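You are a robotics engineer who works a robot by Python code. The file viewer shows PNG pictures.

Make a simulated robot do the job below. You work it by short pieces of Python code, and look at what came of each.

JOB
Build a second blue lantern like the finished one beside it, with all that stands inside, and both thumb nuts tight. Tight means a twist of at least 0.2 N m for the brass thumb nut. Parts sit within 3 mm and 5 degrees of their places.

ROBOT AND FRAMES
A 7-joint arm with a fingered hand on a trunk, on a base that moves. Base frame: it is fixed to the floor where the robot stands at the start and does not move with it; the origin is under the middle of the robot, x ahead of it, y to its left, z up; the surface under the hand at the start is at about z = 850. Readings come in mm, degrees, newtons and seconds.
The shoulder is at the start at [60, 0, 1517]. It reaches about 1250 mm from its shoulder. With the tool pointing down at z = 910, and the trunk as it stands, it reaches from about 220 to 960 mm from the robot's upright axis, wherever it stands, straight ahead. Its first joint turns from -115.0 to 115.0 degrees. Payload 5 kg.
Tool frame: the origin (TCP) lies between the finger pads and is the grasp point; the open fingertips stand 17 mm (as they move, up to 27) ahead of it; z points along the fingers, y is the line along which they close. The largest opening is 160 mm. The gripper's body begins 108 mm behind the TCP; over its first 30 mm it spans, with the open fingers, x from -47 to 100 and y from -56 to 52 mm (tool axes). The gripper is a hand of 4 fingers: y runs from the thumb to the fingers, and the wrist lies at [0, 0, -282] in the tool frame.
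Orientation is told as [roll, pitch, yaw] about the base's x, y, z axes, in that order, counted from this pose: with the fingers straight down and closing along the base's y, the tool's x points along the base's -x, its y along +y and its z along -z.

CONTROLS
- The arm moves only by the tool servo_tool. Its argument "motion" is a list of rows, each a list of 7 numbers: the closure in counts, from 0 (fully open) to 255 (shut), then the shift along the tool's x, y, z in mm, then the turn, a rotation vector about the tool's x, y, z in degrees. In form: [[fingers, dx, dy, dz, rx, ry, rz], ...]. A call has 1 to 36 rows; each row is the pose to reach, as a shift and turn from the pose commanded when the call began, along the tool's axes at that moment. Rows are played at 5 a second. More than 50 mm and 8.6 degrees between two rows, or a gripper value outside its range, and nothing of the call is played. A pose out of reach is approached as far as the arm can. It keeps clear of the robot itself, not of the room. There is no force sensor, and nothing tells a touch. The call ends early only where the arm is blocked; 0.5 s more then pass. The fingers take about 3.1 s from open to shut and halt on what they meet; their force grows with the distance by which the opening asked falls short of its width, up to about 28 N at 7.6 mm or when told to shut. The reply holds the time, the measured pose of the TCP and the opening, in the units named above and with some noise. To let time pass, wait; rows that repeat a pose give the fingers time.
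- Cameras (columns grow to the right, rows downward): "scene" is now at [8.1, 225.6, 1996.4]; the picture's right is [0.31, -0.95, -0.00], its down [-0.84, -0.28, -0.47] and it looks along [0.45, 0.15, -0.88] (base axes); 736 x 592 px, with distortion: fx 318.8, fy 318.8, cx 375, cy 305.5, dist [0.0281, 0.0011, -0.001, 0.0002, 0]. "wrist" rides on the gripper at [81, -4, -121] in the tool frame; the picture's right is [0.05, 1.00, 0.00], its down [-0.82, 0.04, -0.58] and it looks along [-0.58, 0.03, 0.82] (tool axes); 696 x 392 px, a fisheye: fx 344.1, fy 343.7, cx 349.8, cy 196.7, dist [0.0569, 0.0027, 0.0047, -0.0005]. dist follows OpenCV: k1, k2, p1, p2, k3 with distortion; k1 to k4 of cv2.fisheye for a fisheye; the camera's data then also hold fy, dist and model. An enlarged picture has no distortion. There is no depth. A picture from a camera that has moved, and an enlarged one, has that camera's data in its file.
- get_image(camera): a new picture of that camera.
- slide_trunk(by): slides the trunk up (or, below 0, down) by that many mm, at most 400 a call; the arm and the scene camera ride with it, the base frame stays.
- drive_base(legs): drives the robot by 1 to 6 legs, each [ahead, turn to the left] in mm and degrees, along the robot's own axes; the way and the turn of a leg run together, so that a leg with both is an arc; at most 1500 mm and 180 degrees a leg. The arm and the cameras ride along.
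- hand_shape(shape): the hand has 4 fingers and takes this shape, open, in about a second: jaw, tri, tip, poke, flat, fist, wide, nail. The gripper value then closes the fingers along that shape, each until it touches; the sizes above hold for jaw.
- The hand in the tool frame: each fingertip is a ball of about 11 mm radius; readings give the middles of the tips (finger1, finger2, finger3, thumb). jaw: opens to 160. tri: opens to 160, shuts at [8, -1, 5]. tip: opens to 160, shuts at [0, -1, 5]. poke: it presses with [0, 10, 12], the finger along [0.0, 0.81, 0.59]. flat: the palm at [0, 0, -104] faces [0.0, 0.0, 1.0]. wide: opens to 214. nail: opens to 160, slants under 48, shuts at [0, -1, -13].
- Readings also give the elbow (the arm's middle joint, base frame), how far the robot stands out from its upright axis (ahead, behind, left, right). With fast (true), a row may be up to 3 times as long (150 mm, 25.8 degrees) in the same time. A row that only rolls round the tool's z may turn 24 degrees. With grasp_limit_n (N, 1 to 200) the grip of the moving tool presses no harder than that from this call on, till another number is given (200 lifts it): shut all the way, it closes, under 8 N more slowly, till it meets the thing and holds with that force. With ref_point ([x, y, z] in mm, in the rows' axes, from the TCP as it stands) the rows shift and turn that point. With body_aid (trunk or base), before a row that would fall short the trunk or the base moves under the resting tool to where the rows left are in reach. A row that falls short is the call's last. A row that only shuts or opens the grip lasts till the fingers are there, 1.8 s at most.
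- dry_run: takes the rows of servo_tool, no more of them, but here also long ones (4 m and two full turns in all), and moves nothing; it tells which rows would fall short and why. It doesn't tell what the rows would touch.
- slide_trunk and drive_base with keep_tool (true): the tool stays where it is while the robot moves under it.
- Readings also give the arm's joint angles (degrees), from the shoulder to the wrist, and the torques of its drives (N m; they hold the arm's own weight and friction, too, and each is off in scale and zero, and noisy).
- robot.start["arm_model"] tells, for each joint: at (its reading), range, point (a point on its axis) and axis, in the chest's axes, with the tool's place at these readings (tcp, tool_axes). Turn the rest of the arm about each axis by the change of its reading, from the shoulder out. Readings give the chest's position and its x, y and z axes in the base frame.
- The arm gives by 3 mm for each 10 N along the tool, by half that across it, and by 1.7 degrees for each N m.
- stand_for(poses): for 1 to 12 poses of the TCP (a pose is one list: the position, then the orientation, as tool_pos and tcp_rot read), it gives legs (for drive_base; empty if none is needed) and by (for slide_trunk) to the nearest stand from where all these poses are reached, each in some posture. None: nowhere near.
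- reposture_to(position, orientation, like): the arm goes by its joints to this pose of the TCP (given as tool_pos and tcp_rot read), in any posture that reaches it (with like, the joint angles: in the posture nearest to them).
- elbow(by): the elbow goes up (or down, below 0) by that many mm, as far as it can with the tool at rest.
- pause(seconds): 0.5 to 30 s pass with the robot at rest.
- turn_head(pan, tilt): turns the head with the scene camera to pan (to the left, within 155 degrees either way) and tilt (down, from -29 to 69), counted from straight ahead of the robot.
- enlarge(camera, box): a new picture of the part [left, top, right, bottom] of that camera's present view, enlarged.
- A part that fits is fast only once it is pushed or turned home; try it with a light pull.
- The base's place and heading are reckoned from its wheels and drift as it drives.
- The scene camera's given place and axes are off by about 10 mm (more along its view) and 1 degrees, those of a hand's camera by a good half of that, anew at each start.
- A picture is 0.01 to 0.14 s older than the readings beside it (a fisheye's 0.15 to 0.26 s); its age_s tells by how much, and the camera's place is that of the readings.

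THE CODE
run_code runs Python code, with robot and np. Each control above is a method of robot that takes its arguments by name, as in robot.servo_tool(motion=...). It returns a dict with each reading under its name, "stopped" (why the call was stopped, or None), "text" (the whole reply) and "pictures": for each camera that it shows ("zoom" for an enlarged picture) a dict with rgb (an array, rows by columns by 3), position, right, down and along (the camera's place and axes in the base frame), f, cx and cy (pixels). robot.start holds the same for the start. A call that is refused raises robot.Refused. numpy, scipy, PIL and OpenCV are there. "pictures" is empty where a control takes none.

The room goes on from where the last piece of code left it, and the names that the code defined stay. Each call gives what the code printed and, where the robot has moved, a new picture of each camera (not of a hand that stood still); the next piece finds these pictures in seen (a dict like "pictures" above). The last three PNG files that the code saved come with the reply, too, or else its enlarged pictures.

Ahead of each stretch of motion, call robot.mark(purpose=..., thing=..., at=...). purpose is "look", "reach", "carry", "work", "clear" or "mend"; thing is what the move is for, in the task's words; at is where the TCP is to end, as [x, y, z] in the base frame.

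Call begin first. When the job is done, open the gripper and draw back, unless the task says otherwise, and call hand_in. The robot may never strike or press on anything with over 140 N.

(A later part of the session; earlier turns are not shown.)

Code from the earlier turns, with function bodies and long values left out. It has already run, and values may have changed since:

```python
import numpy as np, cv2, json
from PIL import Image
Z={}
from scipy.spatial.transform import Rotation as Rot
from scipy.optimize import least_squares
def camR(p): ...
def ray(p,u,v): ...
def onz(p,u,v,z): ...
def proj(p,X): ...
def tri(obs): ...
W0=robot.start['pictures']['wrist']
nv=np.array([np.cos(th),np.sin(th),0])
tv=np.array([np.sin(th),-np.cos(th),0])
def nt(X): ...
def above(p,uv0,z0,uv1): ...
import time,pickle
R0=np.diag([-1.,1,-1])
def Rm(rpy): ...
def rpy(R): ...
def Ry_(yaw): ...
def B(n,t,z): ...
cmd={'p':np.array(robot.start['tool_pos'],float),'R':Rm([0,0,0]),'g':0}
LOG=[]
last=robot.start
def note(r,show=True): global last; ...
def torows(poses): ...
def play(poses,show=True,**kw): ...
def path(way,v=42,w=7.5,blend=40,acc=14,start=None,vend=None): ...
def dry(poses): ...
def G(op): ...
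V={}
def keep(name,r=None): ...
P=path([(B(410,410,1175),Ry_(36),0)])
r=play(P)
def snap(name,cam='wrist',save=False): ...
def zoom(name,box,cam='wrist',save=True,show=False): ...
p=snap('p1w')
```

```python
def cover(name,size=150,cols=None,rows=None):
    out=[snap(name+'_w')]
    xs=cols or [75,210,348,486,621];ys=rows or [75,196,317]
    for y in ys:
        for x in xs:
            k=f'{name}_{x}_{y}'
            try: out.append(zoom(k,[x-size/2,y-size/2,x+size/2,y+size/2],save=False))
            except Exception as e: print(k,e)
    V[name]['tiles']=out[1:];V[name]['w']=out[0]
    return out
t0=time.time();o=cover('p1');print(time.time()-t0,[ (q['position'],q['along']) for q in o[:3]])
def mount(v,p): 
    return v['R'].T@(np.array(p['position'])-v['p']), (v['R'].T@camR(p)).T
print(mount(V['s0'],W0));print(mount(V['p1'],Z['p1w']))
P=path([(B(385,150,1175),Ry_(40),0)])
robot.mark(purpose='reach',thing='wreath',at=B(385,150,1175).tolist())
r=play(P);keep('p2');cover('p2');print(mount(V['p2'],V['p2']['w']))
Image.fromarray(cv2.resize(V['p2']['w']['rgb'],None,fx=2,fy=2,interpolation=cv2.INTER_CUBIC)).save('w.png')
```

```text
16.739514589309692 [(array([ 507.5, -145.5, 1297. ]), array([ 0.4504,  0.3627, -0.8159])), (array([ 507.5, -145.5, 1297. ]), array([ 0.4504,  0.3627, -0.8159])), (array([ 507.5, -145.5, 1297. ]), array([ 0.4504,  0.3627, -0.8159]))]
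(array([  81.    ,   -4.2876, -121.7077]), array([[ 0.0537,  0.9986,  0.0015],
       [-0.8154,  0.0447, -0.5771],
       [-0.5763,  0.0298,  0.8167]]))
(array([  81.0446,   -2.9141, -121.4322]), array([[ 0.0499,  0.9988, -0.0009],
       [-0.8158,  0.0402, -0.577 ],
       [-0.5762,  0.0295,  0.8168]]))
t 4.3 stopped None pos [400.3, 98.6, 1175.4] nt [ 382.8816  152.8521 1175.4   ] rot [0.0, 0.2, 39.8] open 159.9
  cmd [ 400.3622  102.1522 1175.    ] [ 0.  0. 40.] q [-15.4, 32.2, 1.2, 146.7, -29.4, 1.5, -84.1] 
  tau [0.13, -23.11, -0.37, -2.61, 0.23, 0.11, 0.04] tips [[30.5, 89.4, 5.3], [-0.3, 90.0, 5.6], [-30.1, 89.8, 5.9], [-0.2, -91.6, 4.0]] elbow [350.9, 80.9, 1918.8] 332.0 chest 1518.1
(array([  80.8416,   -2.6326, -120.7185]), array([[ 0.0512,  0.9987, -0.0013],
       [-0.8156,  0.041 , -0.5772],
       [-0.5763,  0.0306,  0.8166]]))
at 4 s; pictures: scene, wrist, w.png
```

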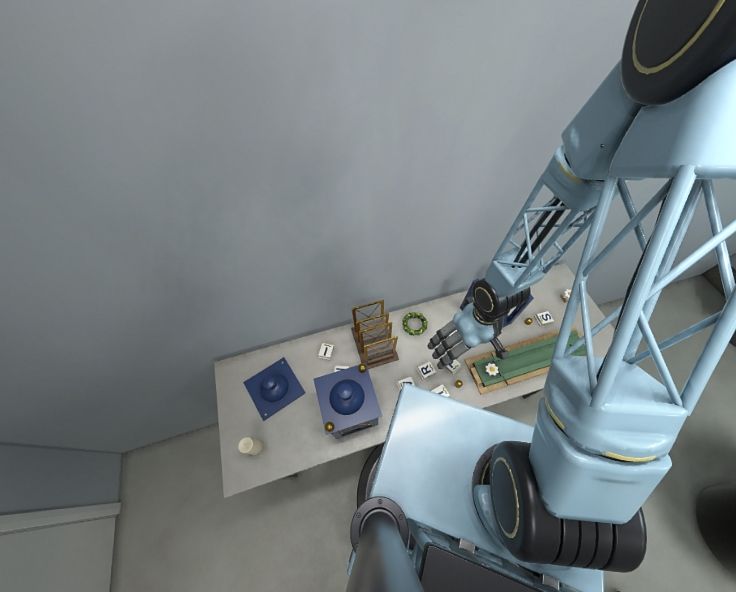

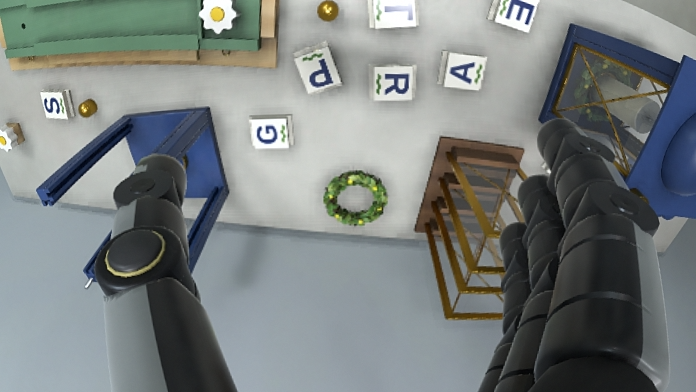

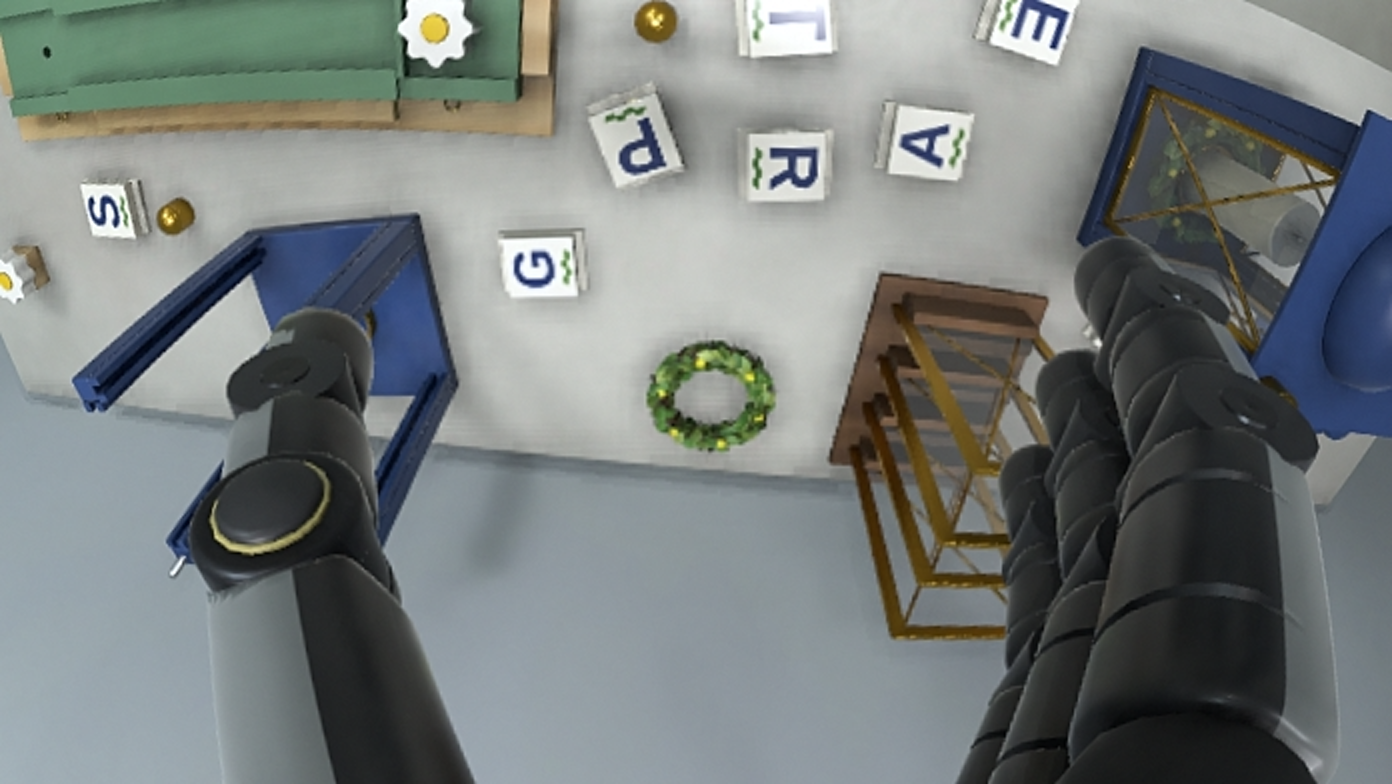

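```python
zoom('p2a',[545,25,675,160]);zoom('p2b',[310,155,400,245]);zoom('p2c',[410,130,550,330]);
print(last['text'])
```

```text
time: 4.3
tool_pos: [400.3, 98.6, 1175.4]
tcp_rot: [0.0, 0.2, 39.8]
opening: 159.9
shape: jaw
fingertips: [[30.5, 89.4, 5.3], [-0.3, 90.0, 5.6], [-30.1, 89.8, 5.9], [-0.2, -91.6, 4.0]]
joint angles: [-15.4, 32.2, 1.2, 146.7, -29.4, 1.5, -84.1]
joint torques: [0.13, -23.11, -0.37, -2.61, 0.23, 0.11, 0.04]
elbow: [350.9, 80.9, 1918.8]
joints allow a turn about the tool's z of: [360.0, -140.0]
trunk travel left (down, up): [-872.0, 118.0]
robot x, y, heading: [0.9, 3.4, 0.1]
stands out: [479.0, 310.0, 358.0, 350.0]
chest position: [0.8, -0.3, 1518.1]
chest axes: [[1.0, -0.0001, -0.0001], [0.0001, 1.0, -0.0001], [0.0001, 0.0001, 1.0]]
head pan, tilt: [18.2, 61.9]
at 4 s; pictures: p2a.png, p2b.png, p2c.png
```

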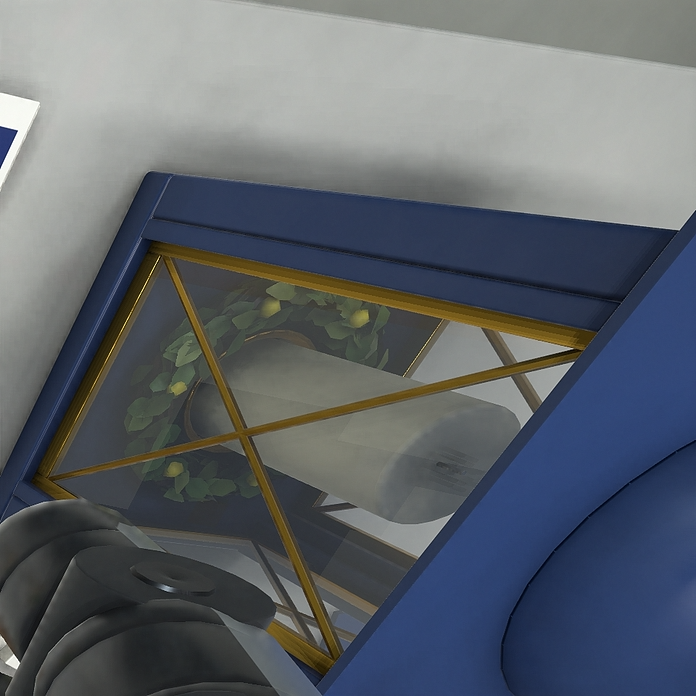

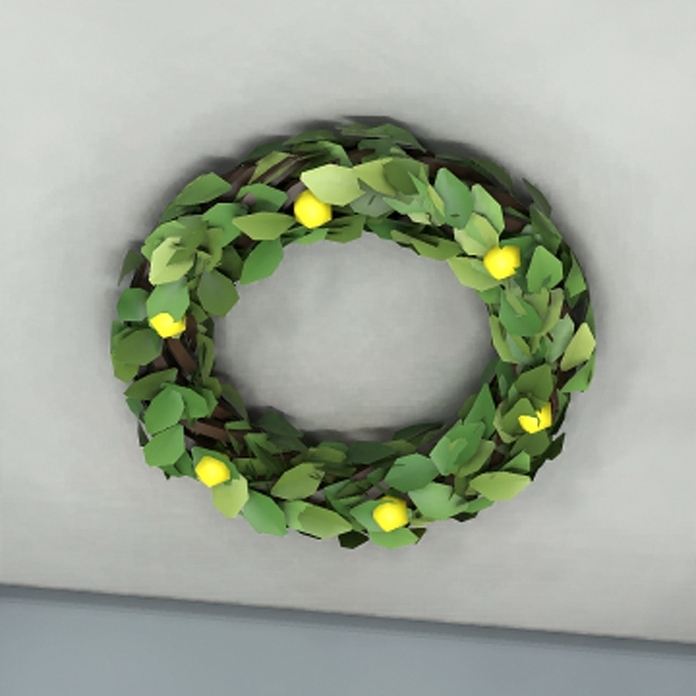

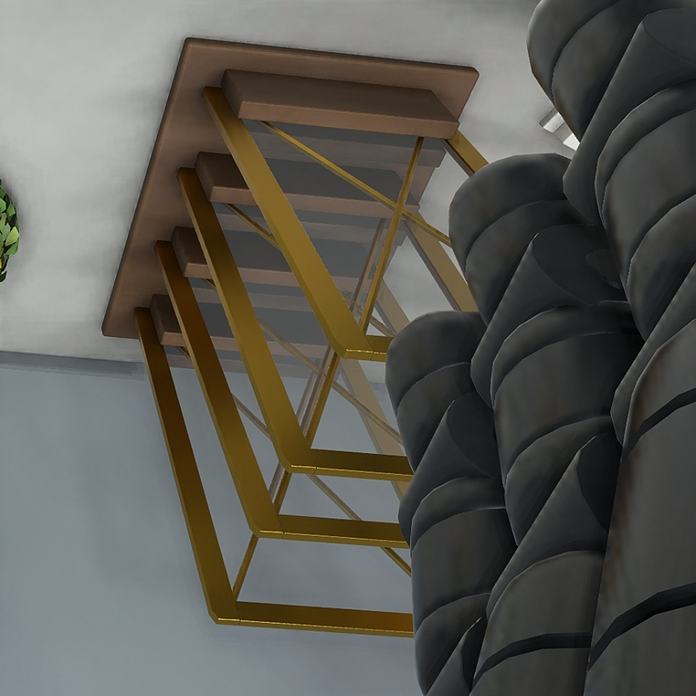

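```python
V['s0']['tiles']=[Z['c1'],Z['c2'],Z['c3'],W0];V['s0']['w']=W0
CAL={'r':np.zeros(3),'t':np.zeros(3)}
def cc(p,cal=None):
    """corrected copy of a wrist picture's camera"""
    cal=cal or CAL
    R=camR(p);q={k:v for k,v in p.items()}
    R2=R@Rot.from_rotvec(cal['r'],degrees=True).as_matrix()
    q['position']=np.array(p['position'])+R@cal['t'];q['right'],q['down'],q['along']=R2.T
    return q
def camdirs(p,uv):
    uv=np.array(uv,float).reshape(-1,2);f=p['f'];fy=p.get('fy',f)
    if 'model' in p:
        K=np.array([[f,0,p['cx']],[0,fy,p['cy']],[0,0,1.]])
        xy=(cv2.fisheye.undistortPoints(uv[None],K,np.array(p['dist'],float))[0] if p['model']=='fisheye' else cv2.undistortPoints(uv[:,None],K,np.array(p['dist'],float))[:,0])
    else: xy=np.c_[(uv[:,0]-p['cx'])/f,(uv[:,1]-p['cy'])/fy]
    d=np.c_[xy,np.ones(len(xy))];return d/np.linalg.norm(d,axis=1)[:,None]
def ortho(p,n0,n1,t0,t1,z,res):
    """picture with t to the right, n upward"""
    ts=np.arange(t0,t1,res);ns=np.arange(n1,n0,-res);T,N=np.meshgrid(ts,ns)
    X=N[...,None]*nv+T[...,None]*tv+np.array([0,0,z]);c=(X.reshape(-1,3)-p['position'])@camR(p)
    f=p['f'];fy=p.get('fy',f);zz=np.maximum(c[:,2],1e-3);x=c[:,0]/zz;y=c[:,1]/zz
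    if p.get('model')=='fisheye':
        r=np.hypot(x,y)+1e-12;a=np.arctan(r);k=p['dist'];s=a*(1+k[0]*a**2+k[1]*a**4+k[2]*a**6+k[3]*a**8)/r;x=x*s;y=y*s
    u=(x*f+p['cx']).reshape(T.shape).astype('f4');v=(y*fy+p['cy']).reshape(T.shape).astype('f4')
    H,W=p['rgb'].shape[:2];m=(u>2)&(u<W-3)&(v>2)&(v<H-3)&(c[:,2].reshape(T.shape)>0)
    return cv2.remap(p['rgb'],u,v,cv2.INTER_CUBIC),m,u,v
def mosaic(name,n0,n1,t0,t1,z,res):
    out=None
    for i,p in enumerate(V[name]['tiles']):
        im,m,u,v=ortho(cc(p),n0,n1,t0,t1,z,res);H,W=p['rgb'].shape[:2]
        sc=np.where(m,np.minimum(np.minimum(u,W-u),np.minimum(v,H-v))*(0.001 if 'model' in p else 1),-1)
        if out is None: out=np.zeros_like(im);best=np.zeros(m.shape)
        k=sc>best;out[k]=im[k];best[k]=sc[k]
    return out,best>0
RG=(200,720,-300,850);ZP=868;RES=0.5
sift=cv2.SIFT_create(contrastThreshold=0.03)
def feats(name):
    im,m=mosaic(name,*RG,ZP,RES);g=cv2.cvtColor(im,cv2.COLOR_RGB2GRAY)
    k,d=sift.detectAndCompute(g,cv2.erode(m.astype('u1'),np.ones((9,9))))
    V[name]['ft']=(np.array([a.pt for a in k]),d,im,cc(V[name]['w']),ZP,np.array([a.size for a in k]))
    return im
ims=[feats(k) for k in ('s0','p1','p2')]
Image.fromarray(cv2.resize(np.vstack(ims),None,fx=.5,fy=.5,interpolation=cv2.INTER_AREA)).save('m.png')
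print([len(V[k]['ft'][0]) for k in ('s0','p1','p2')])
```

```text
[1349, 2141, 1988]
at 4 s; pictures: m.png
```

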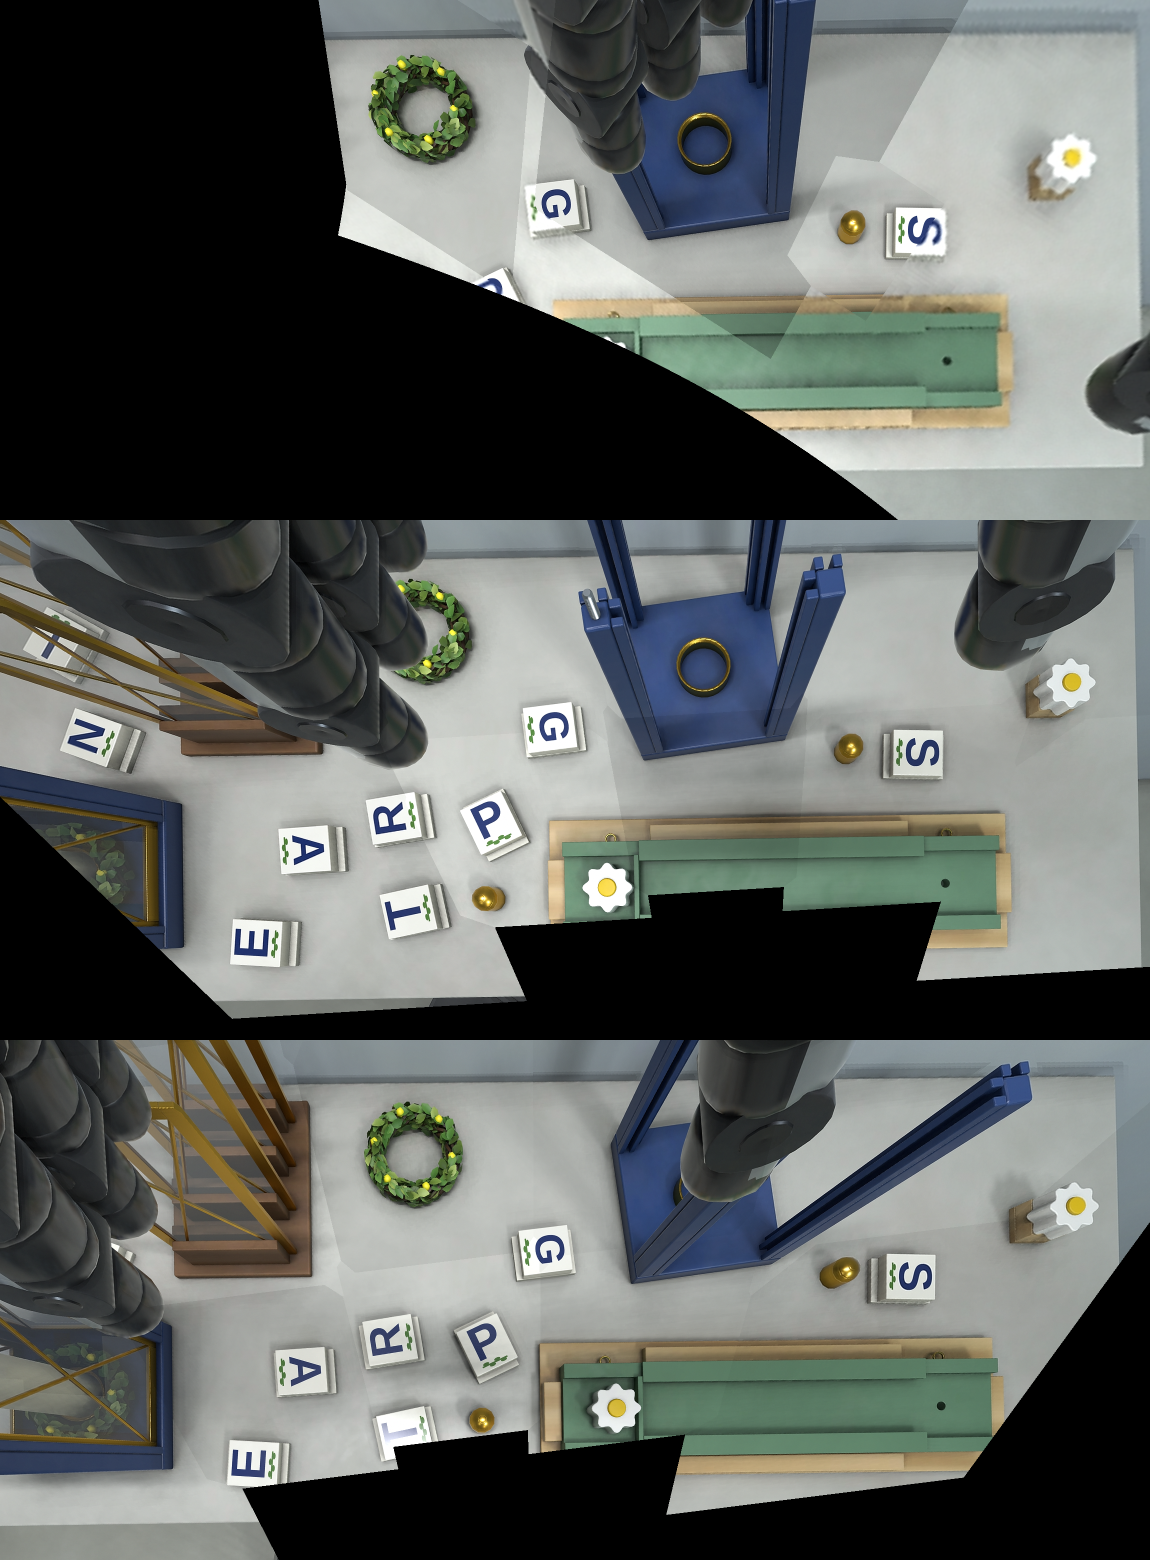

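```python
def ftdirs(name,pts):
    _,_,im,pc,z,_=V[name]['ft']
    X=(RG[1]-pts[:,1]*RES)[:,None]*nv+(RG[2]+pts[:,0]*RES)[:,None]*tv+np.array([0,0,z])
    c=(X-pc['position'])@camR(pc);return c/np.linalg.norm(c,axis=1)[:,None]
def match(a,b,gate=45):
    pa,da,ia=V[a]['ft'][:3];pb,db,ib=V[b]['ft'][:3]
    if len(pa)<2 or len(pb)<2: return np.zeros((0,3)),np.zeros((0,3))
    D=np.sqrt(np.maximum((da**2).sum(1)[:,None]+(db**2).sum(1)[None]-2*da@db.T,0));S=np.linalg.norm(pa[:,None]-pb[None],axis=2)
    D[S>gate]=1e4;j=D.argmin(1);s=np.sort(D,1)
    ok=(s[:,0]<0.7*s[:,1])&(s[:,0]<200)&(D.argmin(0)[j]==np.arange(len(pa)))&(V[a]['ft'][5]<25)
    A=pa[ok];Bq=pb[j[ok]];_,u=np.unique(A.round(1),axis=0,return_index=True)
    return ftdirs(a,A[u]),ftdirs(b,Bq[u])
M={}
def pairs(names):
    for i,a in enumerate(names):
        for b in names[i+1:]:
            if (a,b) not in M: M[a,b]=match(a,b);print(a,b,len(M[a,b][0]))
def pose(name,x):
    p=V[name]['w'];R=camR(p);return np.array(p['position'])+R@x[3:6],R@Rot.from_rotvec(x[:3],degrees=True).as_matrix()
def epi(oa,Ra,ob,Rb,da,db):
    A=da@Ra.T;Bq=db@Rb.T;b=ob-oa;b=b/np.linalg.norm(b)
    e=np.cross(A,Bq)@b
    return e/np.sqrt((np.cross(Bq,b)**2).sum(1)+(np.cross(A,b)**2).sum(1))
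def tri2(oa,Ra,ob,Rb,da,db):
    A=da@Ra.T;Bq=db@Rb.T;w=ob-oa;c=(A*Bq).sum(1);s=((A@w)-c*(Bq@w))/(1-c*c);u=(c*(A@w)-(Bq@w))/(1-c*c)
    return (oa+A*s[:,None]+ob+Bq*u[:,None])/2
pairs(['s0','p1','p2'])
def res(x):
    out=[x[:3]/0.6,x[3:6]/5]
    for (a,b),(da,db) in M.items(): out.append(epi(*pose(a,x),*pose(b,x),da,db)/0.0006)
    return np.concatenate(out)
s=least_squares(res,np.zeros(6),loss='soft_l1');print(s.x,np.sqrt(np.diag(np.linalg.inv(s.jac.T@s.jac))))
for (a,b),(da,db) in M.items():
    e=epi(*pose(a,s.x),*pose(b,s.x),da,db);print(a,b,np.median(e),np.median(abs(e)))
    X=tri2(*pose(a,s.x),*pose(b,s.x),da,db);X=np.array([nt(q) for q in X])[abs(e)<0.001]
    for nm,c in dict(A=(390,5),R=(422,92),P=(418,187),T=(330,108),E=(298,-45),G=(510,245),S=(485,615)).items():
        k=np.linalg.norm(X[:,:2]-c,axis=1)<22
        if k.sum(): print('  ',nm,k.sum(),np.median(X[k],0),X[k,2].std())
```

```text
s0 p1 99
s0 p2 53
p1 p2 150
[ 0.2256 -0.1004 -0.2953 -5.453   2.2545  1.9505] [0.0733 0.0451 0.0215 0.5516 3.267  4.6292]
s0 p1 0.0001289101053938624 0.00045236602366245405
   G 7 [515.878  251.6763 855.2567] 0.7792414171893246
   S 8 [490.9117 613.2154 851.9447] 3.4152687210186183
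s0 p2 -8.130103666018414e-05 0.0006322410469524757
   G 5 [514.2133 253.3451 858.1989] 0.2283866578584226
   S 12 [493.3385 613.1667 857.941 ] 0.5342122241565933
p1 p2 3.7669683940677484e-05 0.0007424012292973656
   A 13 [392.3921  -0.106  859.5938] 0.46521016316014724
   R 12 [422.1839  97.4997 859.5711] 0.20382769046899596
   P 8 [406.7285 192.075  859.6491] 0.33148479590156427
   E 10 [301.9293 -40.9047 859.6567] 0.13764836686151197
   G 12 [511.3129 245.9665 859.0938] 0.5928765074224499
   S 1 [472.5309 600.1616 848.0741] 0.0
at 4 s; pictures: none, as the robot has not moved
```

```python
def fit(names,sr=0.05,st=0.3,extra=None,show=True,x0=None):
    idx={k:6+6*i for i,k in enumerate(names)}
    def ps(k,x): return pose(k,x[:6]+x[idx[k]:idx[k]+6])
    def res(x):
        out=[x[:3]/0.6,x[3:6]/5]
        for k in names: out+= [x[idx[k]:idx[k]+3]/sr,x[idx[k]+3:idx[k]+6]/st]
        for (a,b),(da,db) in M.items():
            if a in idx and b in idx and len(da):
                e=epi(*ps(a,x),*ps(b,x),da,db)/0.0005;out.append(e/(1+e*e/2)**.4)
        if extra: out.append(extra(x,ps))
        return np.concatenate(out)
    s=least_squares(res,np.zeros(6+6*len(names)) if x0 is None else x0)
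    if show:
        print('cost',s.cost,'mount',s.x[:6],'sd',np.sqrt(np.diag(np.linalg.inv(s.jac.T@s.jac)))[:6])
        for k in names: print(' ',k,s.x[idx[k]:idx[k]+6])
        for (a,b),(da,db) in M.items():
            if a in idx and b in idx and len(da):
                e=epi(*ps(a,s.x),*ps(b,s.x),da,db);X=tri2(*ps(a,s.x),*ps(b,s.x),da,db);X=np.array([nt(q) for q in X])
                zz=[]
                for nm,c in dict(A=(390,5),R=(422,92),P=(418,187),T=(330,108),E=(298,-45),G=(510,245),S=(485,615)).items():
                    k=(np.linalg.norm(X[:,:2]-c,axis=1)<22)&(abs(e)<.001)
                    if k.sum()>2: zz.append((nm,round(float(np.median(X[k,2])),1)))
                print(' ',a,b,len(e),'med',np.median(abs(e)).round(5),'q25',np.quantile(abs(e),.25).round(5),zz)
    return s,ps
for sr,st in((0.001,0.01),(0.05,0.3),(0.3,1)): s,ps=fit(['s0','p1','p2'],sr,st)
```

```text
cost 265.5998070381656 mount [ 0.1938 -0.1204 -0.2459 -6.2866  2.6234  2.0629] sd [0.0665 0.039  0.0195 0.4909 2.9045 4.1206]
  s0 [-0.      0.0001 -0.0001 -0.      0.0008 -0.0012]
  p1 [ 0.0001 -0.0002  0.0004 -0.0001 -0.0013  0.0019]
  p2 [-0.      0.0001 -0.0003  0.0002  0.0005 -0.0008]
  s0 p1 99 med 0.00034 q25 0.00013 [('G', 852.9), ('S', 849.3)]
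  s0 p2 53 med 0.00079 q25 0.00029 [('G', 858.0), ('S', 857.4)]
  p1 p2 150 med 0.00063 q25 0.00037 [('A', 859.8), ('R', 859.7), ('P', 859.8), ('E', 859.8), ('G', 859.3)]
cost 195.0084492056926 mount [ 0.0188 -0.1338 -0.3134 -4.1223 -0.4459 -0.2825] sd [0.1296 0.0962 0.1334 1.2285 3.0666 4.1753]
  s0 [-0.009   0.0045  0.0022 -0.0041  0.0791 -0.1549]
  p1 [ 0.0222  0.0122  0.0966 -0.027  -0.1341  0.2194]
  p2 [-0.0131 -0.0177 -0.101   0.0162  0.0534 -0.0655]
  s0 p1 99 med 0.00019 q25 9e-05 [('G', 860.8), ('S', 861.9)]
  s0 p2 53 med 0.00067 q25 0.00018 [('G', 861.0), ('S', 861.9)]
  p1 p2 150 med 0.00019 q25 8e-05 [('A', 861.4), ('R', 861.4), ('P', 861.6), ('E', 861.8), ('G', 861.1), ('S', 862.0)]
cost 188.8339568500528 mount [-0.0881 -0.0968 -0.3342 -2.577  -1.5751 -1.101 ] sd [0.4008 0.2803 0.333  2.5937 3.5257 4.348 ]
  s0 [ 0.0253  0.0148 -0.0076  0.0705  0.0459 -0.3991]
  p1 [-0.0283  0.052   0.0834 -0.2119 -0.2714  0.4505]
  p2 [-0.019  -0.091  -0.1594  0.0383  0.1625 -0.0955]
  s0 p1 99 med 0.00018 q25 9e-05 [('G', 863.6), ('S', 864.7)]
  s0 p2 53 med 0.00056 q25 0.00019 [('G', 863.2), ('S', 864.9)]
  p1 p2 150 med 0.00018 q25 7e-05 [('A', 863.1), ('R', 863.0), ('P', 863.1), ('E', 863.3), ('G', 863.0), ('S', 865.0)]
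at 4 s; pictures: none, as the robot has not moved
```

```python
ms=[mount(V[k],V[k]['w']) for k in('s0','p1','p2')]
MT=np.mean([m[0] for m in ms],0);MR=Rot.from_matrix([m[1].T for m in ms]).mean().as_matrix();print(MT,MR.T)
def toolcam(p,cal=None):
    """camera of picture p in the tool frame (corrected)"""
    q={k:v for k,v in p.items()};q['position']=MT;q['right'],q['down'],q['along']=MR.T
    return cc(q,cal)
def sphere_outline(pc,c,r,n=60):
    d=np.array(c,float)-pc['position'];L=np.linalg.norm(d);d/=L
    a=np.cross(d,[0.3,0.5,0.1]);a/=np.linalg.norm(a);b=np.cross(d,a);ph=np.linspace(0,2*np.pi,n)
    return proj(pc,pc['position']+d*(L-r*r/L)+r*np.sqrt(1-r*r/L/L)*(np.cos(ph)[:,None]*a+np.sin(ph)[:,None]*b))
def draw(im,uv,col=(255,0,0),closed=False,sc=1):
    cv2.polylines(im,[np.round(((np.array(uv)+.5)*sc-.5)*16).astype('i4')],closed,col,1,cv2.LINE_AA,4)
tips=np.array([[30.1,89.9,5.8],[-0.1,90.3,5.9],[-30,90.1,6.1],[-0.2,-91.6,4]])
for nm,box in(('f1',[480,105,630,255]),('f2',[100,135,220,255])):
    p=zoom(nm,box,save=False);im=p['rgb'].copy();pc=toolcam(p)
    for c in tips: draw(im,sphere_outline(pc,c,11))
    Image.fromarray(im).save(nm+'.png')
```

```text
[  80.9621   -3.2781 -121.2861] [[ 0.0516  0.9987 -0.0003]
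 [-0.8156  0.042  -0.5771]
 [-0.5763  0.03    0.8167]]
at 4 s; pictures: f1.png, f2.png
```

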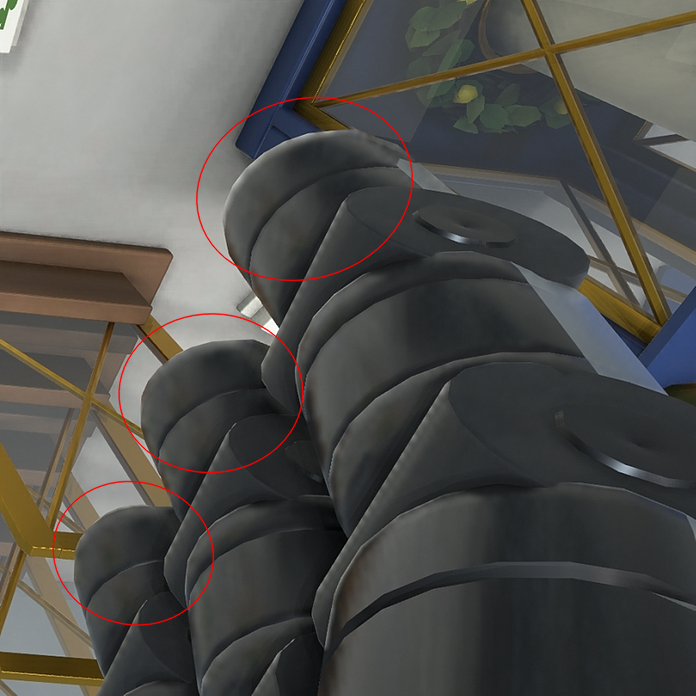

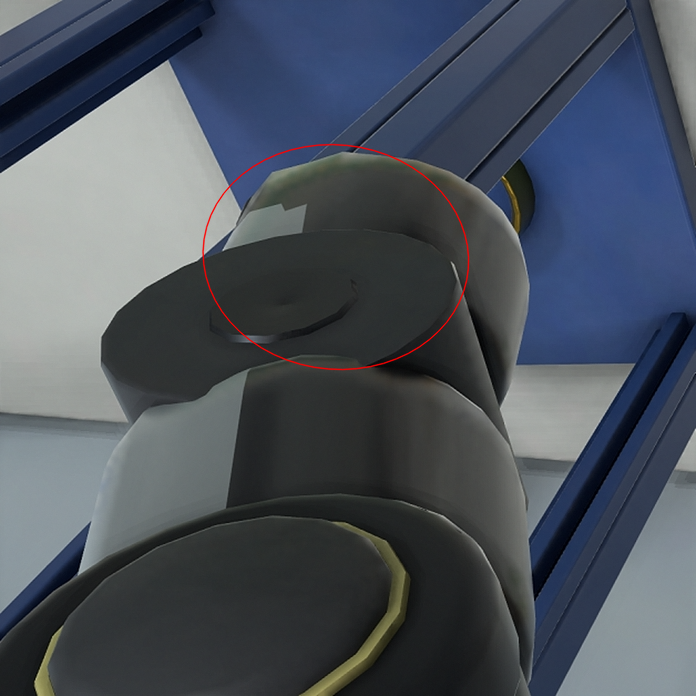

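```python
SIL=[(Z['f1'],0,11,[(225,232),(228,200),(245,168),(275,146),(310,133),(340,130)]),
     (Z['f1'],1,11,[(142,420),(143,395),(158,368),(188,349),(215,341)]),
     (Z['f1'],2,11,[(75,570),(77,547),(90,526),(116,511),(140,506)]),
     (Z['f2'],3,13,[(275,171),(310,159),(345,153),(395,158),(435,171),(475,189),(507,217),(524,255),(529,290)])]
SILd=[(i,r,camdirs(p,uv)) for p,i,r,uv in SIL]
def silres(x):
    o=MT+MR@x[3:6];R=MR@Rot.from_rotvec(x[:3],degrees=True).as_matrix();out=[]
    for i,r,d in SILd: out.append(np.linalg.norm(np.cross(tips[i]-o,d@R.T),axis=1)-r)
    return out
s=least_squares(lambda x:np.r_[np.concatenate(silres(x))/1.5,x[:3]/.6,x[3:]/5],np.zeros(6));print(s.x,silres(s.x))
s,ps=fit(['s0','p1','p2'],0.1,0.4,extra=lambda x,ps:np.concatenate(silres(x))/2)
print(silres(s.x))
```

```text
[ 0.0956 -0.0847 -0.2425 -3.1453 -2.9043 -0.3651] [array([-0.3129, -0.1362,  0.1023, -0.1339, -0.275 , -0.3731]), array([-0.0982,  0.2838,  0.4257,  0.0667, -0.0242]), array([-0.3018,  0.0858,  0.1818, -0.1365, -0.2732]), array([ 0.5979,  0.2642,  0.0888, -0.3226, -0.483 , -0.0024,  0.3847,
        0.259 ,  0.2733])]
cost 191.79198740781345 mount [-0.0635 -0.1035 -0.3546 -3.1727 -3.1424 -0.1553] sd [0.1914 0.1081 0.145  0.6712 0.7546 1.1224]
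  s0 [-0.0015  0.0036  0.0045 -0.1205  0.0853 -0.2602]
  p1 [ 0.0034  0.048   0.1062  0.0628 -0.1223  0.3865]
  p2 [-0.014  -0.0651 -0.1269 -0.0121  0.0809 -0.0954]
  s0 p1 99 med 0.00018 q25 8e-05 [('G', 861.5), ('S', 863.2)]
  s0 p2 53 med 0.00052 q25 0.00021 [('G', 861.5), ('S', 863.0)]
  p1 p2 150 med 0.00018 q25 8e-05 [('A', 861.7), ('R', 861.6), ('P', 861.7), ('E', 862.0), ('G', 861.4), ('S', 863.0)]
[array([-0.0534,  0.1155,  0.3082,  0.0012, -0.2275, -0.4023]), array([ 0.0815,  0.4525,  0.5585,  0.1395, -0.0078]), array([-0.1979,  0.1693,  0.2334, -0.1305, -0.3055]), array([ 0.2904, -0.0807, -0.2757, -0.6837, -0.8103, -0.267 ,  0.2046,
        0.1827,  0.293 ])]
at 4 s; pictures: none, as the robot has not moved
```

```python
CAL['r']=s.x[:3].copy();CAL['t']=s.x[3:6].copy()
VC={k:s.x[6+6*i:12+6*i].copy() for i,k in enumerate(['s0','p1','p2'])}
def cv(p,view):
    d=VC.get(view,np.zeros(6));return cc(p,{'r':CAL['r']+d[:3],'t':CAL['t']+d[3:]})
zoom('p2d',[25,170,80,225]);zoom('p2e',[65,250,115,300]);zoom('p2f',[110,90,240,220]);
```

```text
at 4 s; pictures: p2d.png, p2e.png, p2f.png
```

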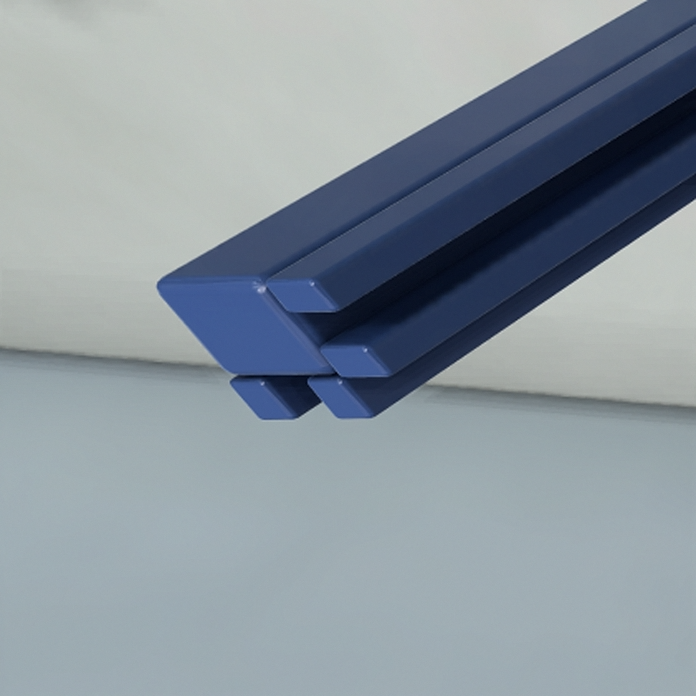

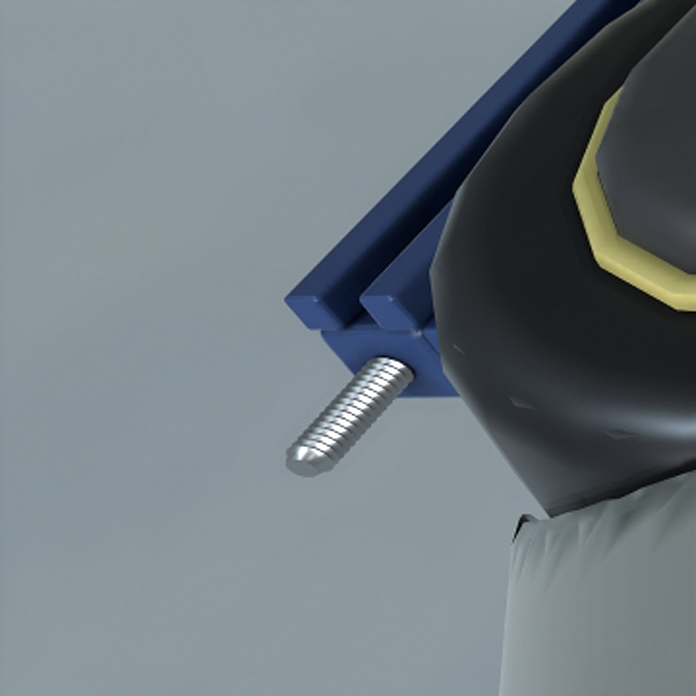

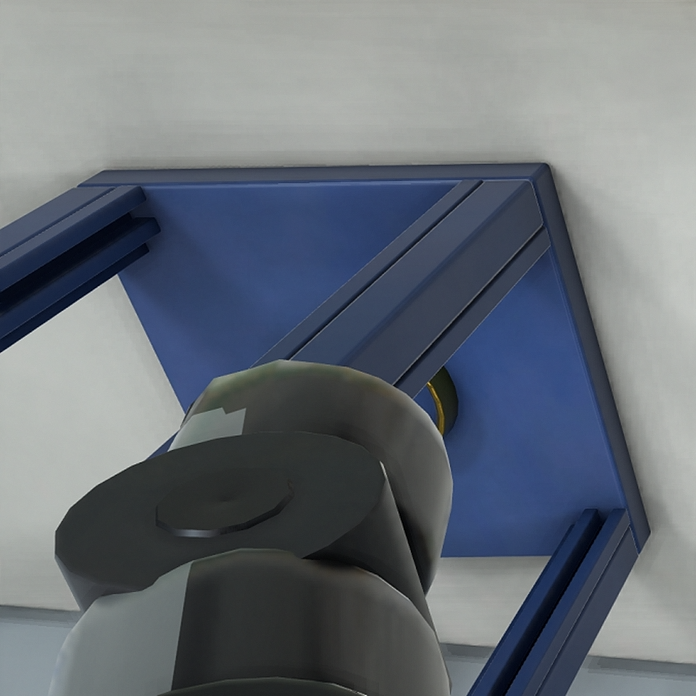

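```python
from scipy.ndimage import map_coordinates,gaussian_filter
def Rz(a): return Rot.from_euler('z',a,degrees=True).as_matrix()
def box_edges(lo,hi):
    E=[]
    for ax in range(3):
        o=[i for i in range(3) if i!=ax]
        for u in (lo,hi):
            for v in (lo,hi):
                a=np.zeros(3);a[o[0]]=u[o[0]];a[o[1]]=v[o[1]];b=a.copy();a[ax]=lo[ax];b[ax]=hi[ax];E.append((a,b))
    return E
def mkbox(a,b): a=np.array(a,float);b=np.array(b,float);return np.minimum(a,b),np.maximum(a,b)
def base_boxes(d):
    A,c,fl,ft,zb,H=d[:6];Bx=[mkbox([-A,-A,0],[A,A,zb])]
    for sx in(1,-1):
        for sy in(1,-1):
            S=np.array([sx,sy,1]);Bx.append(mkbox(S*[A-c,A-c,zb],S*[A,A,H]))
            for o in (A-ft,A-c):
                Bx.append(mkbox(S*[o,A-c-fl,zb],S*[o+ft,A-c,H]));Bx.append(mkbox(S*[A-c-fl,o,zb],S*[A-c,o+ft,H]))
    return Bx
def occluded(o,X,Bx,eps=0.15):
    d=X-o;occ=np.zeros(len(X),bool)
    for lo,hi in Bx:
        with np.errstate(divide='ignore',invalid='ignore'):
            t1=(lo+eps-o)/d;t2=(hi-eps-o)/d
        tn=np.minimum(t1,t2).max(1);tf=np.maximum(t1,t2).min(1);occ|=(tn<tf)&(tn<1)&(tf>0)
    return occ
def samples(Bx,step=2.5,trim=1.0,nmax=14):
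    out=[]
    for bi,(lo,hi) in enumerate(Bx):
        for ei,(a,b) in enumerate(box_edges(lo,hi)):
            L=np.linalg.norm(b-a);n=int(np.clip(L/step,2,nmax));tr=min(trim/L,.3)
            for s_ in np.linspace(tr,1-tr,n+2)[1:-1]: out.append((bi*12+ei,s_))
    out=np.array(out);return out[:,0].astype(int),out[:,1]
def edgepts(Bx,ei,s_):
    E=np.array([e for lo,hi in Bx for e in box_edges(lo,hi)]);a=E[ei,0];b=E[ei,1];d=b-a
    return a+d*s_[:,None],d/np.linalg.norm(d,axis=1)[:,None]
def pproj(pc,X):
    c=(X-pc['position'])@np.array([pc['right'],pc['down'],pc['along']]).T;z=np.maximum(c[:,2],1e-3)
    return np.c_[c[:,0]/z*pc['f']+pc['cx'],c[:,1]/z*pc['f']+pc['cy']]
def overlay(pc,Bx,Rw,pw,col=(255,60,60),im=None,hide=True):
    im=pc['rgb'].copy() if im is None else im;o=Rw.T@(pc['position']-pw)
    for lo,hi in Bx:
        for a,b in box_edges(lo,hi):
            n=int(np.clip(np.linalg.norm(b-a)/1.0,3,80));X=a+(b-a)*np.linspace(0,1,n)[:,None]
            vis=~occluded(o,X,Bx) if hide else np.ones(n,bool);uv=proj(pc,X@Rw.T+pw)
            vis&=((X@Rw.T+pw-pc['position'])@pc['along']>5)&(abs(uv).max(1)<3000)
            for i in range(n-1):
                if vis[i] and vis[i+1]: draw(im,uv[i:i+2],col)
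    return im
def find_edges(pc,uv,nrm,rad,thr=2.0,sig=1.0):
    key='_g%g'%sig
    if key not in pc: pc[key]=[gaussian_filter(pc['rgb'][...,k].astype('f4'),sig) for k in range(3)]
    ss=np.arange(-rad-1,rad+1.01,.5);tg=np.c_[-nrm[:,1],nrm[:,0]];g=0
    prof=np.zeros((3,len(uv),len(ss)))
    for tt in(-2,0,2):
        Pp=uv[:,None]+nrm[:,None]*ss[None,:,None]+tg[:,None]*tt
        for k in range(3): prof[k]+=map_coordinates(pc[key][k],[Pp[...,1],Pp[...,0]],order=1,mode='nearest')/3
    g=np.sqrt((np.gradient(prof,.5,axis=2)**2).mean(0));w=g*np.exp(-(ss/(rad*1.2))**2);j=w[:,1:-1].argmax(1)+1;i=np.arange(len(uv))
    a,b,c=g[i,j-1],g[i,j],g[i,j+1];ok=(b>=a)&(b>=c)&(b>thr);off=ss[j]+.25*(a-c)/np.minimum(a-2*b+c,-1e-6)
    return off,ok
def edgefit(x0,model,pics,rads,prior=None,sig=1.0,step=2.5,masks=None,verbose=True,thr=2.0,nmax=14):
    """model(x)->(boxes,Rw,pw); pics: list of functions x->camera"""
    x=np.array(x0,float)
    for rad in rads:
        Bx,Rw,pw=model(x);ei,s_=samples(Bx,step,nmax=nmax);X,D=edgepts(Bx,ei,s_);obs=[]
        for k,pf in enumerate(pics):
            pc=pf(x);Xw=X@Rw.T+pw;uv=pproj(pc,Xw);t2=pproj(pc,Xw+D@Rw.T*.5)-uv;ln=np.linalg.norm(t2,axis=1);t2/=ln[:,None]+1e-9
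            H_,W_=pc['rgb'].shape[:2];v=(uv[:,0]>5)&(uv[:,0]<W_-6)&(uv[:,1]>5)&(uv[:,1]<H_-6)&~occluded(Rw.T@(pc['position']-pw),X,Bx)
            if masks and masks[k] is not None: v&=masks[k](uv,X)
            i=np.where(v)[0];nr=np.c_[-t2[i,1],t2[i,0]];ppm=pc['f']/np.median((Xw[i]-pc['position'])@pc['along']) if len(i) else 1
            off,ok=find_edges(pc,uv[i],nr,max(2,rad*ppm),thr);obs.append((i[ok],(uv[i]+nr*off[:,None])[ok],nr[ok],ppm))
        def rs(x,raw=False):
            Bx,Rw,pw=model(x);X,_=edgepts(Bx,ei,s_);Xw=X@Rw.T+pw;out=[]
            for pf,(i,q,nr,ppm) in zip(pics,obs):
                e=((pproj(pf(x),Xw[i])-q)*nr).sum(1)/ppm
                if raw: out.append(e);continue
                e=e/(rad*.35);out.append(e/(1+e*e)**.35)
            if raw: return out
            if prior: out.append(prior(x))
            return np.concatenate(out)
        x=least_squares(rs,x,max_nfev=15).x
    if verbose: print([(len(e),round(float(np.median(abs(e))),2)) for e in rs(x,True) if len(e)])
    return x
a=tri([(cv(Z['p1b'],'p1'),200,133),(cv(Z['p2d'],'p2'),156,283)]);b=tri([(cv(Z['p1b'],'p1'),357,643),(cv(Z['p2e'],'p2'),302,467)])
c=tri([(cv(Z['p1a'],'p1'),527,39),(cv(Z['p2f'],'p2'),548,163)]);d=tri([(cv(Z['p1a'],'p1'),196,65),(cv(Z['p2f'],'p2'),103,170)])
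print(a,b,c,d,sep='\n')
zt=a[0][2]
Q=np.array([onz(cv(Z['p1b'],'p1'),200,133,zt),onz(cv(Z['p1c'],'p1'),443,70,zt),onz(cv(Z['p1c'],'p1'),414,646,zt),onz(cv(Z['p1b'],'p1'),343,604,zt)])
print(Q,np.linalg.norm(Q-np.roll(Q,1,0),axis=1),Q.mean(0))
```

```text
(array([ 698.602 , -104.6726, 1052.0414]), array([0.3408, 0.3408]))
(array([ 795.172 ,   -0.6401, 1069.6232]), array([0.2128, 0.2128]))
(array([593.5805,   1.7967, 849.3902]), array([0.1726, 0.1726]))
(array([ 698.2994, -105.5538,  847.5111]), array([0.1177, 0.1177]))
[[ 698.2388 -104.8928 1052.0414]
 [ 594.1886    2.7591 1052.0414]
 [ 701.6195  107.0316 1052.0414]
 [ 805.8915   -1.0139 1052.0414]] [149.5992 149.7176 149.7136 150.1549] [ 699.9846    0.971  1052.0414]
at 4 s; pictures: none, as the robot has not moved
```

```python
def bmodel(x): return base_boxes(x[4:10]),Rz(x[3]),x[:3]
pl=[(Z['p1a'],'p1'),(Z['p1b'],'p1'),(Z['p1c'],'p1'),(Z['p2d'],'p2'),(Z['p2e'],'p2'),(Z['p2f'],'p2'),(Z['c1'],'s0')]
vi={'p1':None,'p2':10,'s0':16}
def mk(p,view):
    base=cv(p,view)
    if vi[view] is None: return lambda x:base
    return lambda x:dict(base,**{k:v for k,v in cc(base,{'r':x[vi[view]:vi[view]+3],'t':x[vi[view]+3:vi[view]+6]}).items() if k in('position','right','down','along')})
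pics=[mk(*a) for a in pl]
for f in pics: find_edges(f(np.zeros(22)),np.array([[9.,9]]),np.array([[1.,0]]),2)
x0=np.r_[700,1,849,44.1,75,16,7,5,10,203,np.zeros(12)]
pr=lambda x:np.r_[x[10:13]/.1,x[13:16]/.5,x[16:19]/.1,x[19:22]/.5]*3
xb=edgefit(x0,bmodel,pics,[1.5,1.0,.7,.5],prior=pr);print(xb)
for i in(0,1,2): Image.fromarray(overlay(pics[i](xb),*bmodel(xb))).save(f'o{i}.png')
```

```text
[(489, 0.17), (171, 0.1), (131, 0.11), (57, 0.1), (19, 0.08), (133, 0.15), (261, 0.12)]
[700.1213   0.4548 845.7652  44.039   74.7556  15.4727   7.0839   4.8826
  15.2114 206.8726  -0.0453   0.02     0.0493  -0.0631  -0.101   -0.1702
   0.046    0.0129  -0.0068  -0.2257  -0.0196   0.0588]
at 4 s; pictures: o0.png, o1.png, o2.png
```

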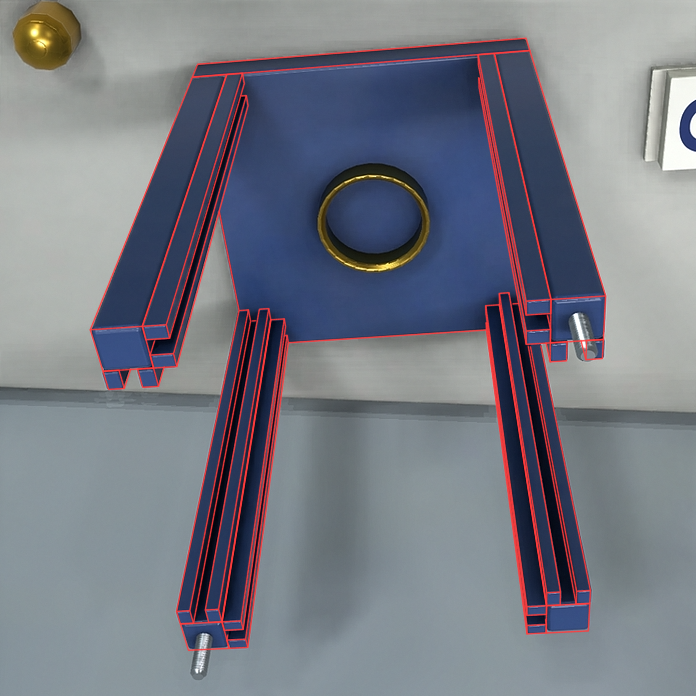

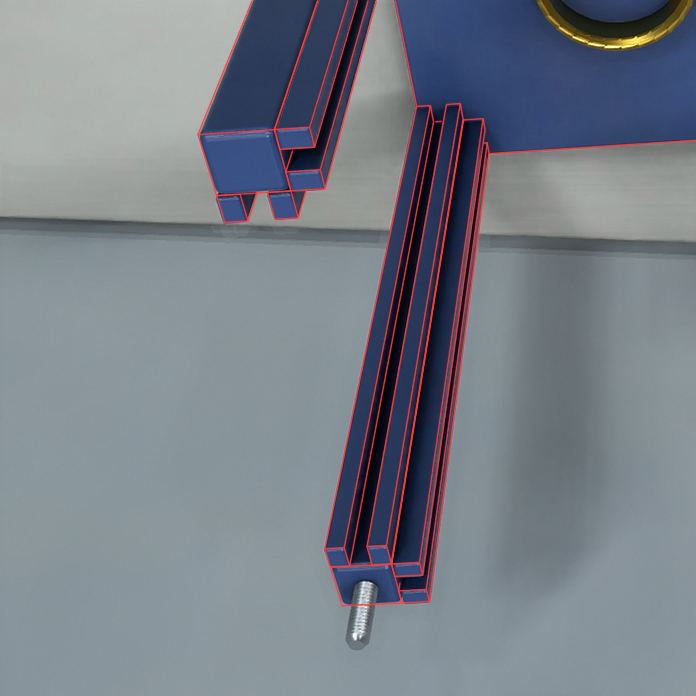

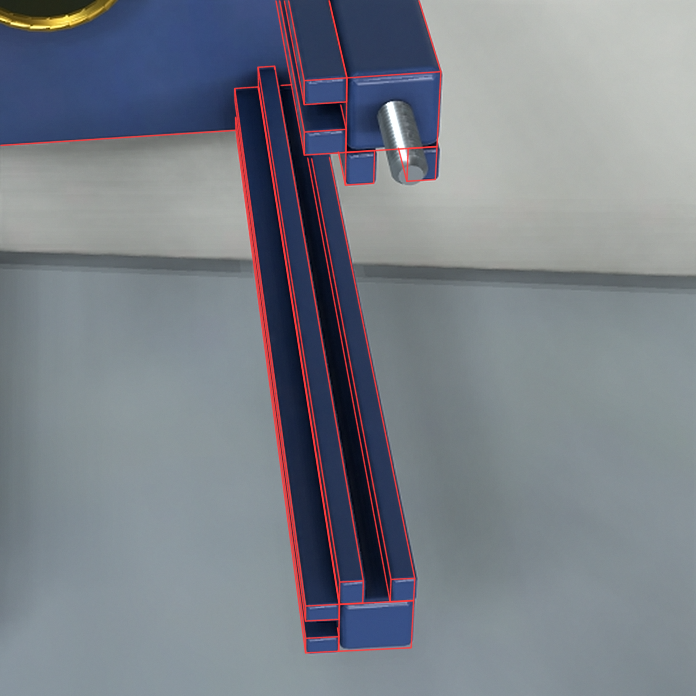

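```python
Image.fromarray(Z['p1_75_75']['rgb']).save('o0.png')
im,m=mosaic('p1',550,800,1000,2200,0,1.5);Image.fromarray(im).save('o1.png')
print(nt([700.1,0.5,0]),nt([795.2,-0.6,0]))
pc=cv(Z['p2b'],'p2')
print('table back edge',[nt(onz(pc,*q,847)) for q in [(5,583),(690,641)]])
pc1=cv(Z['p1a'],'p1');print([nt(onz(pc1,*q,847)) for q in [(5,387),(690,412)]])
pw=cv(Z['c3'],'s0')
for qa,qb in [((312,210),(484,279)),((502,262),(525,362)),((536,418),(416,478)),((390,514),(284,521)),((211,470),(239,454)),((167,325),(333,330))]:
    print(tri([(pc,*qa),(pw,*qb)]))
```

```text
[569.5429 407.1377   0.    ] [646.2285 463.392    0.    ]
table back edge [array([694.3621, 185.4541, 847.    ]), array([690.7426,  27.6947, 847.    ])]
[array([703.9185, 607.6937, 847.    ]), array([695.7976, 218.8859, 847.    ])]
(array([521.042 , 207.543 , 911.5866]), array([0.1079, 0.1079]))
(array([533.4031, 262.7389, 881.8564]), array([14.2789, 14.2789]))
(array([583.7345, 329.2413, 825.0819]), array([15.0803, 15.0803]))
(array([621.9289, 326.9749, 806.7669]), array([0.6721, 0.6721]))
(array([597.0635, 252.1009, 854.5764]), array([13.6278, 13.6278]))
(array([548.1729, 200.0315, 902.6711]), array([13.4334, 13.4334]))
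at 4 s; pictures: o0.png, o1.png
```

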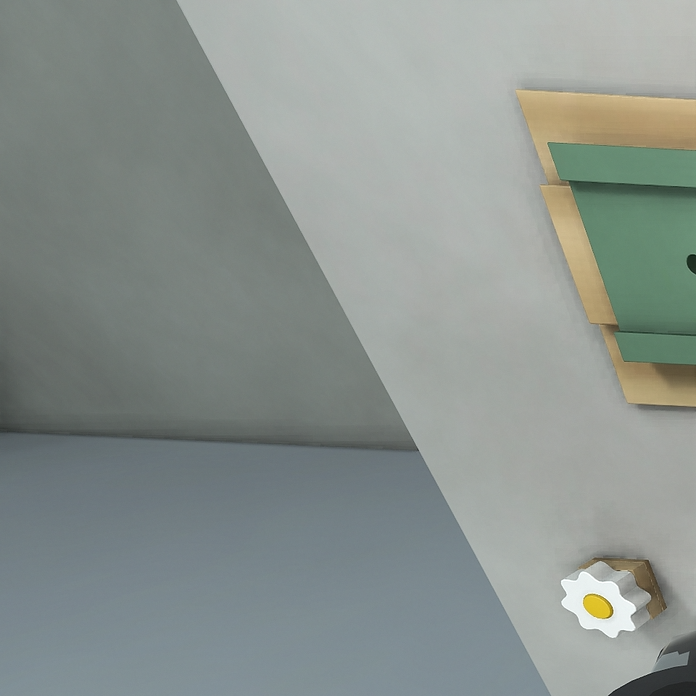

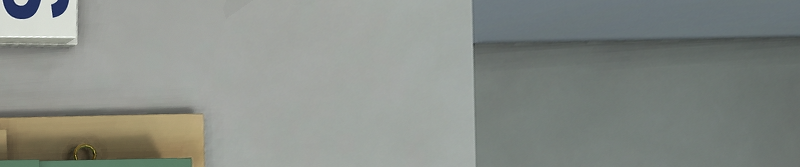

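```python
np.set_printoptions(precision=2,suppress=True)
Bs=[]
for qa,qb in [((312,210),(333,330)),((502,262),(484,279)),((536,418),(525,362)),((390,514),(416,478)),((211,470),(284,521)),((167,325),(239,454))]:
    X,e=tri([(pc,*qa),(pw,*qb)]);Bs.append(X);print(X,e)
print(np.mean(Bs,0))
def circ(c,r,z,n=90): a=np.linspace(0,2*np.pi,n);return np.c_[c[0]+r*np.cos(a),c[1]+r*np.sin(a),np.full(n,z)]
# ortho of wreath at mid height
def orth(pc,c,half,z,res=0.2):
    q=nt(np.r_[c[:2],0]);return ortho(pc,q[0]-half,q[0]+half,q[1]-half,q[1]+half,z,res)[0]
cw=np.mean(Bs,0)
a=orth(pc,cw,65,856);b=orth(pw,cw,65,856)
for im in(a,b):
    for r_ in(27,47): cv2.circle(im,(325,325),int(r_/.2),(255,0,0),1)
Image.fromarray(np.hstack([a,b])).save('o0.png')
im=pc1['rgb'].copy()
for z_,r_ in((873,25),(873,22),(861,25)): draw(im,proj(pc1,circ([700.1,.5],r_,z_)))
Image.fromarray(cv2.resize(im[140:300,295:455],None,fx=4,fy=4,interpolation=cv2.INTER_CUBIC)).save('o1.png')
```

```text
[543.   227.8  864.98] [0.11 0.11]
[525.73 263.4  865.54] [0.03 0.03]
[548.38 296.33 865.94] [0.38 0.38]
[587.62 292.36 865.16] [0. 0.]
[604.52 256.19 866.28] [0.29 0.29]
[583.16 225.15 865.26] [0.1 0.1]
[565.4  260.2  865.52]
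at 4 s; pictures: o0.png, o1.png
```

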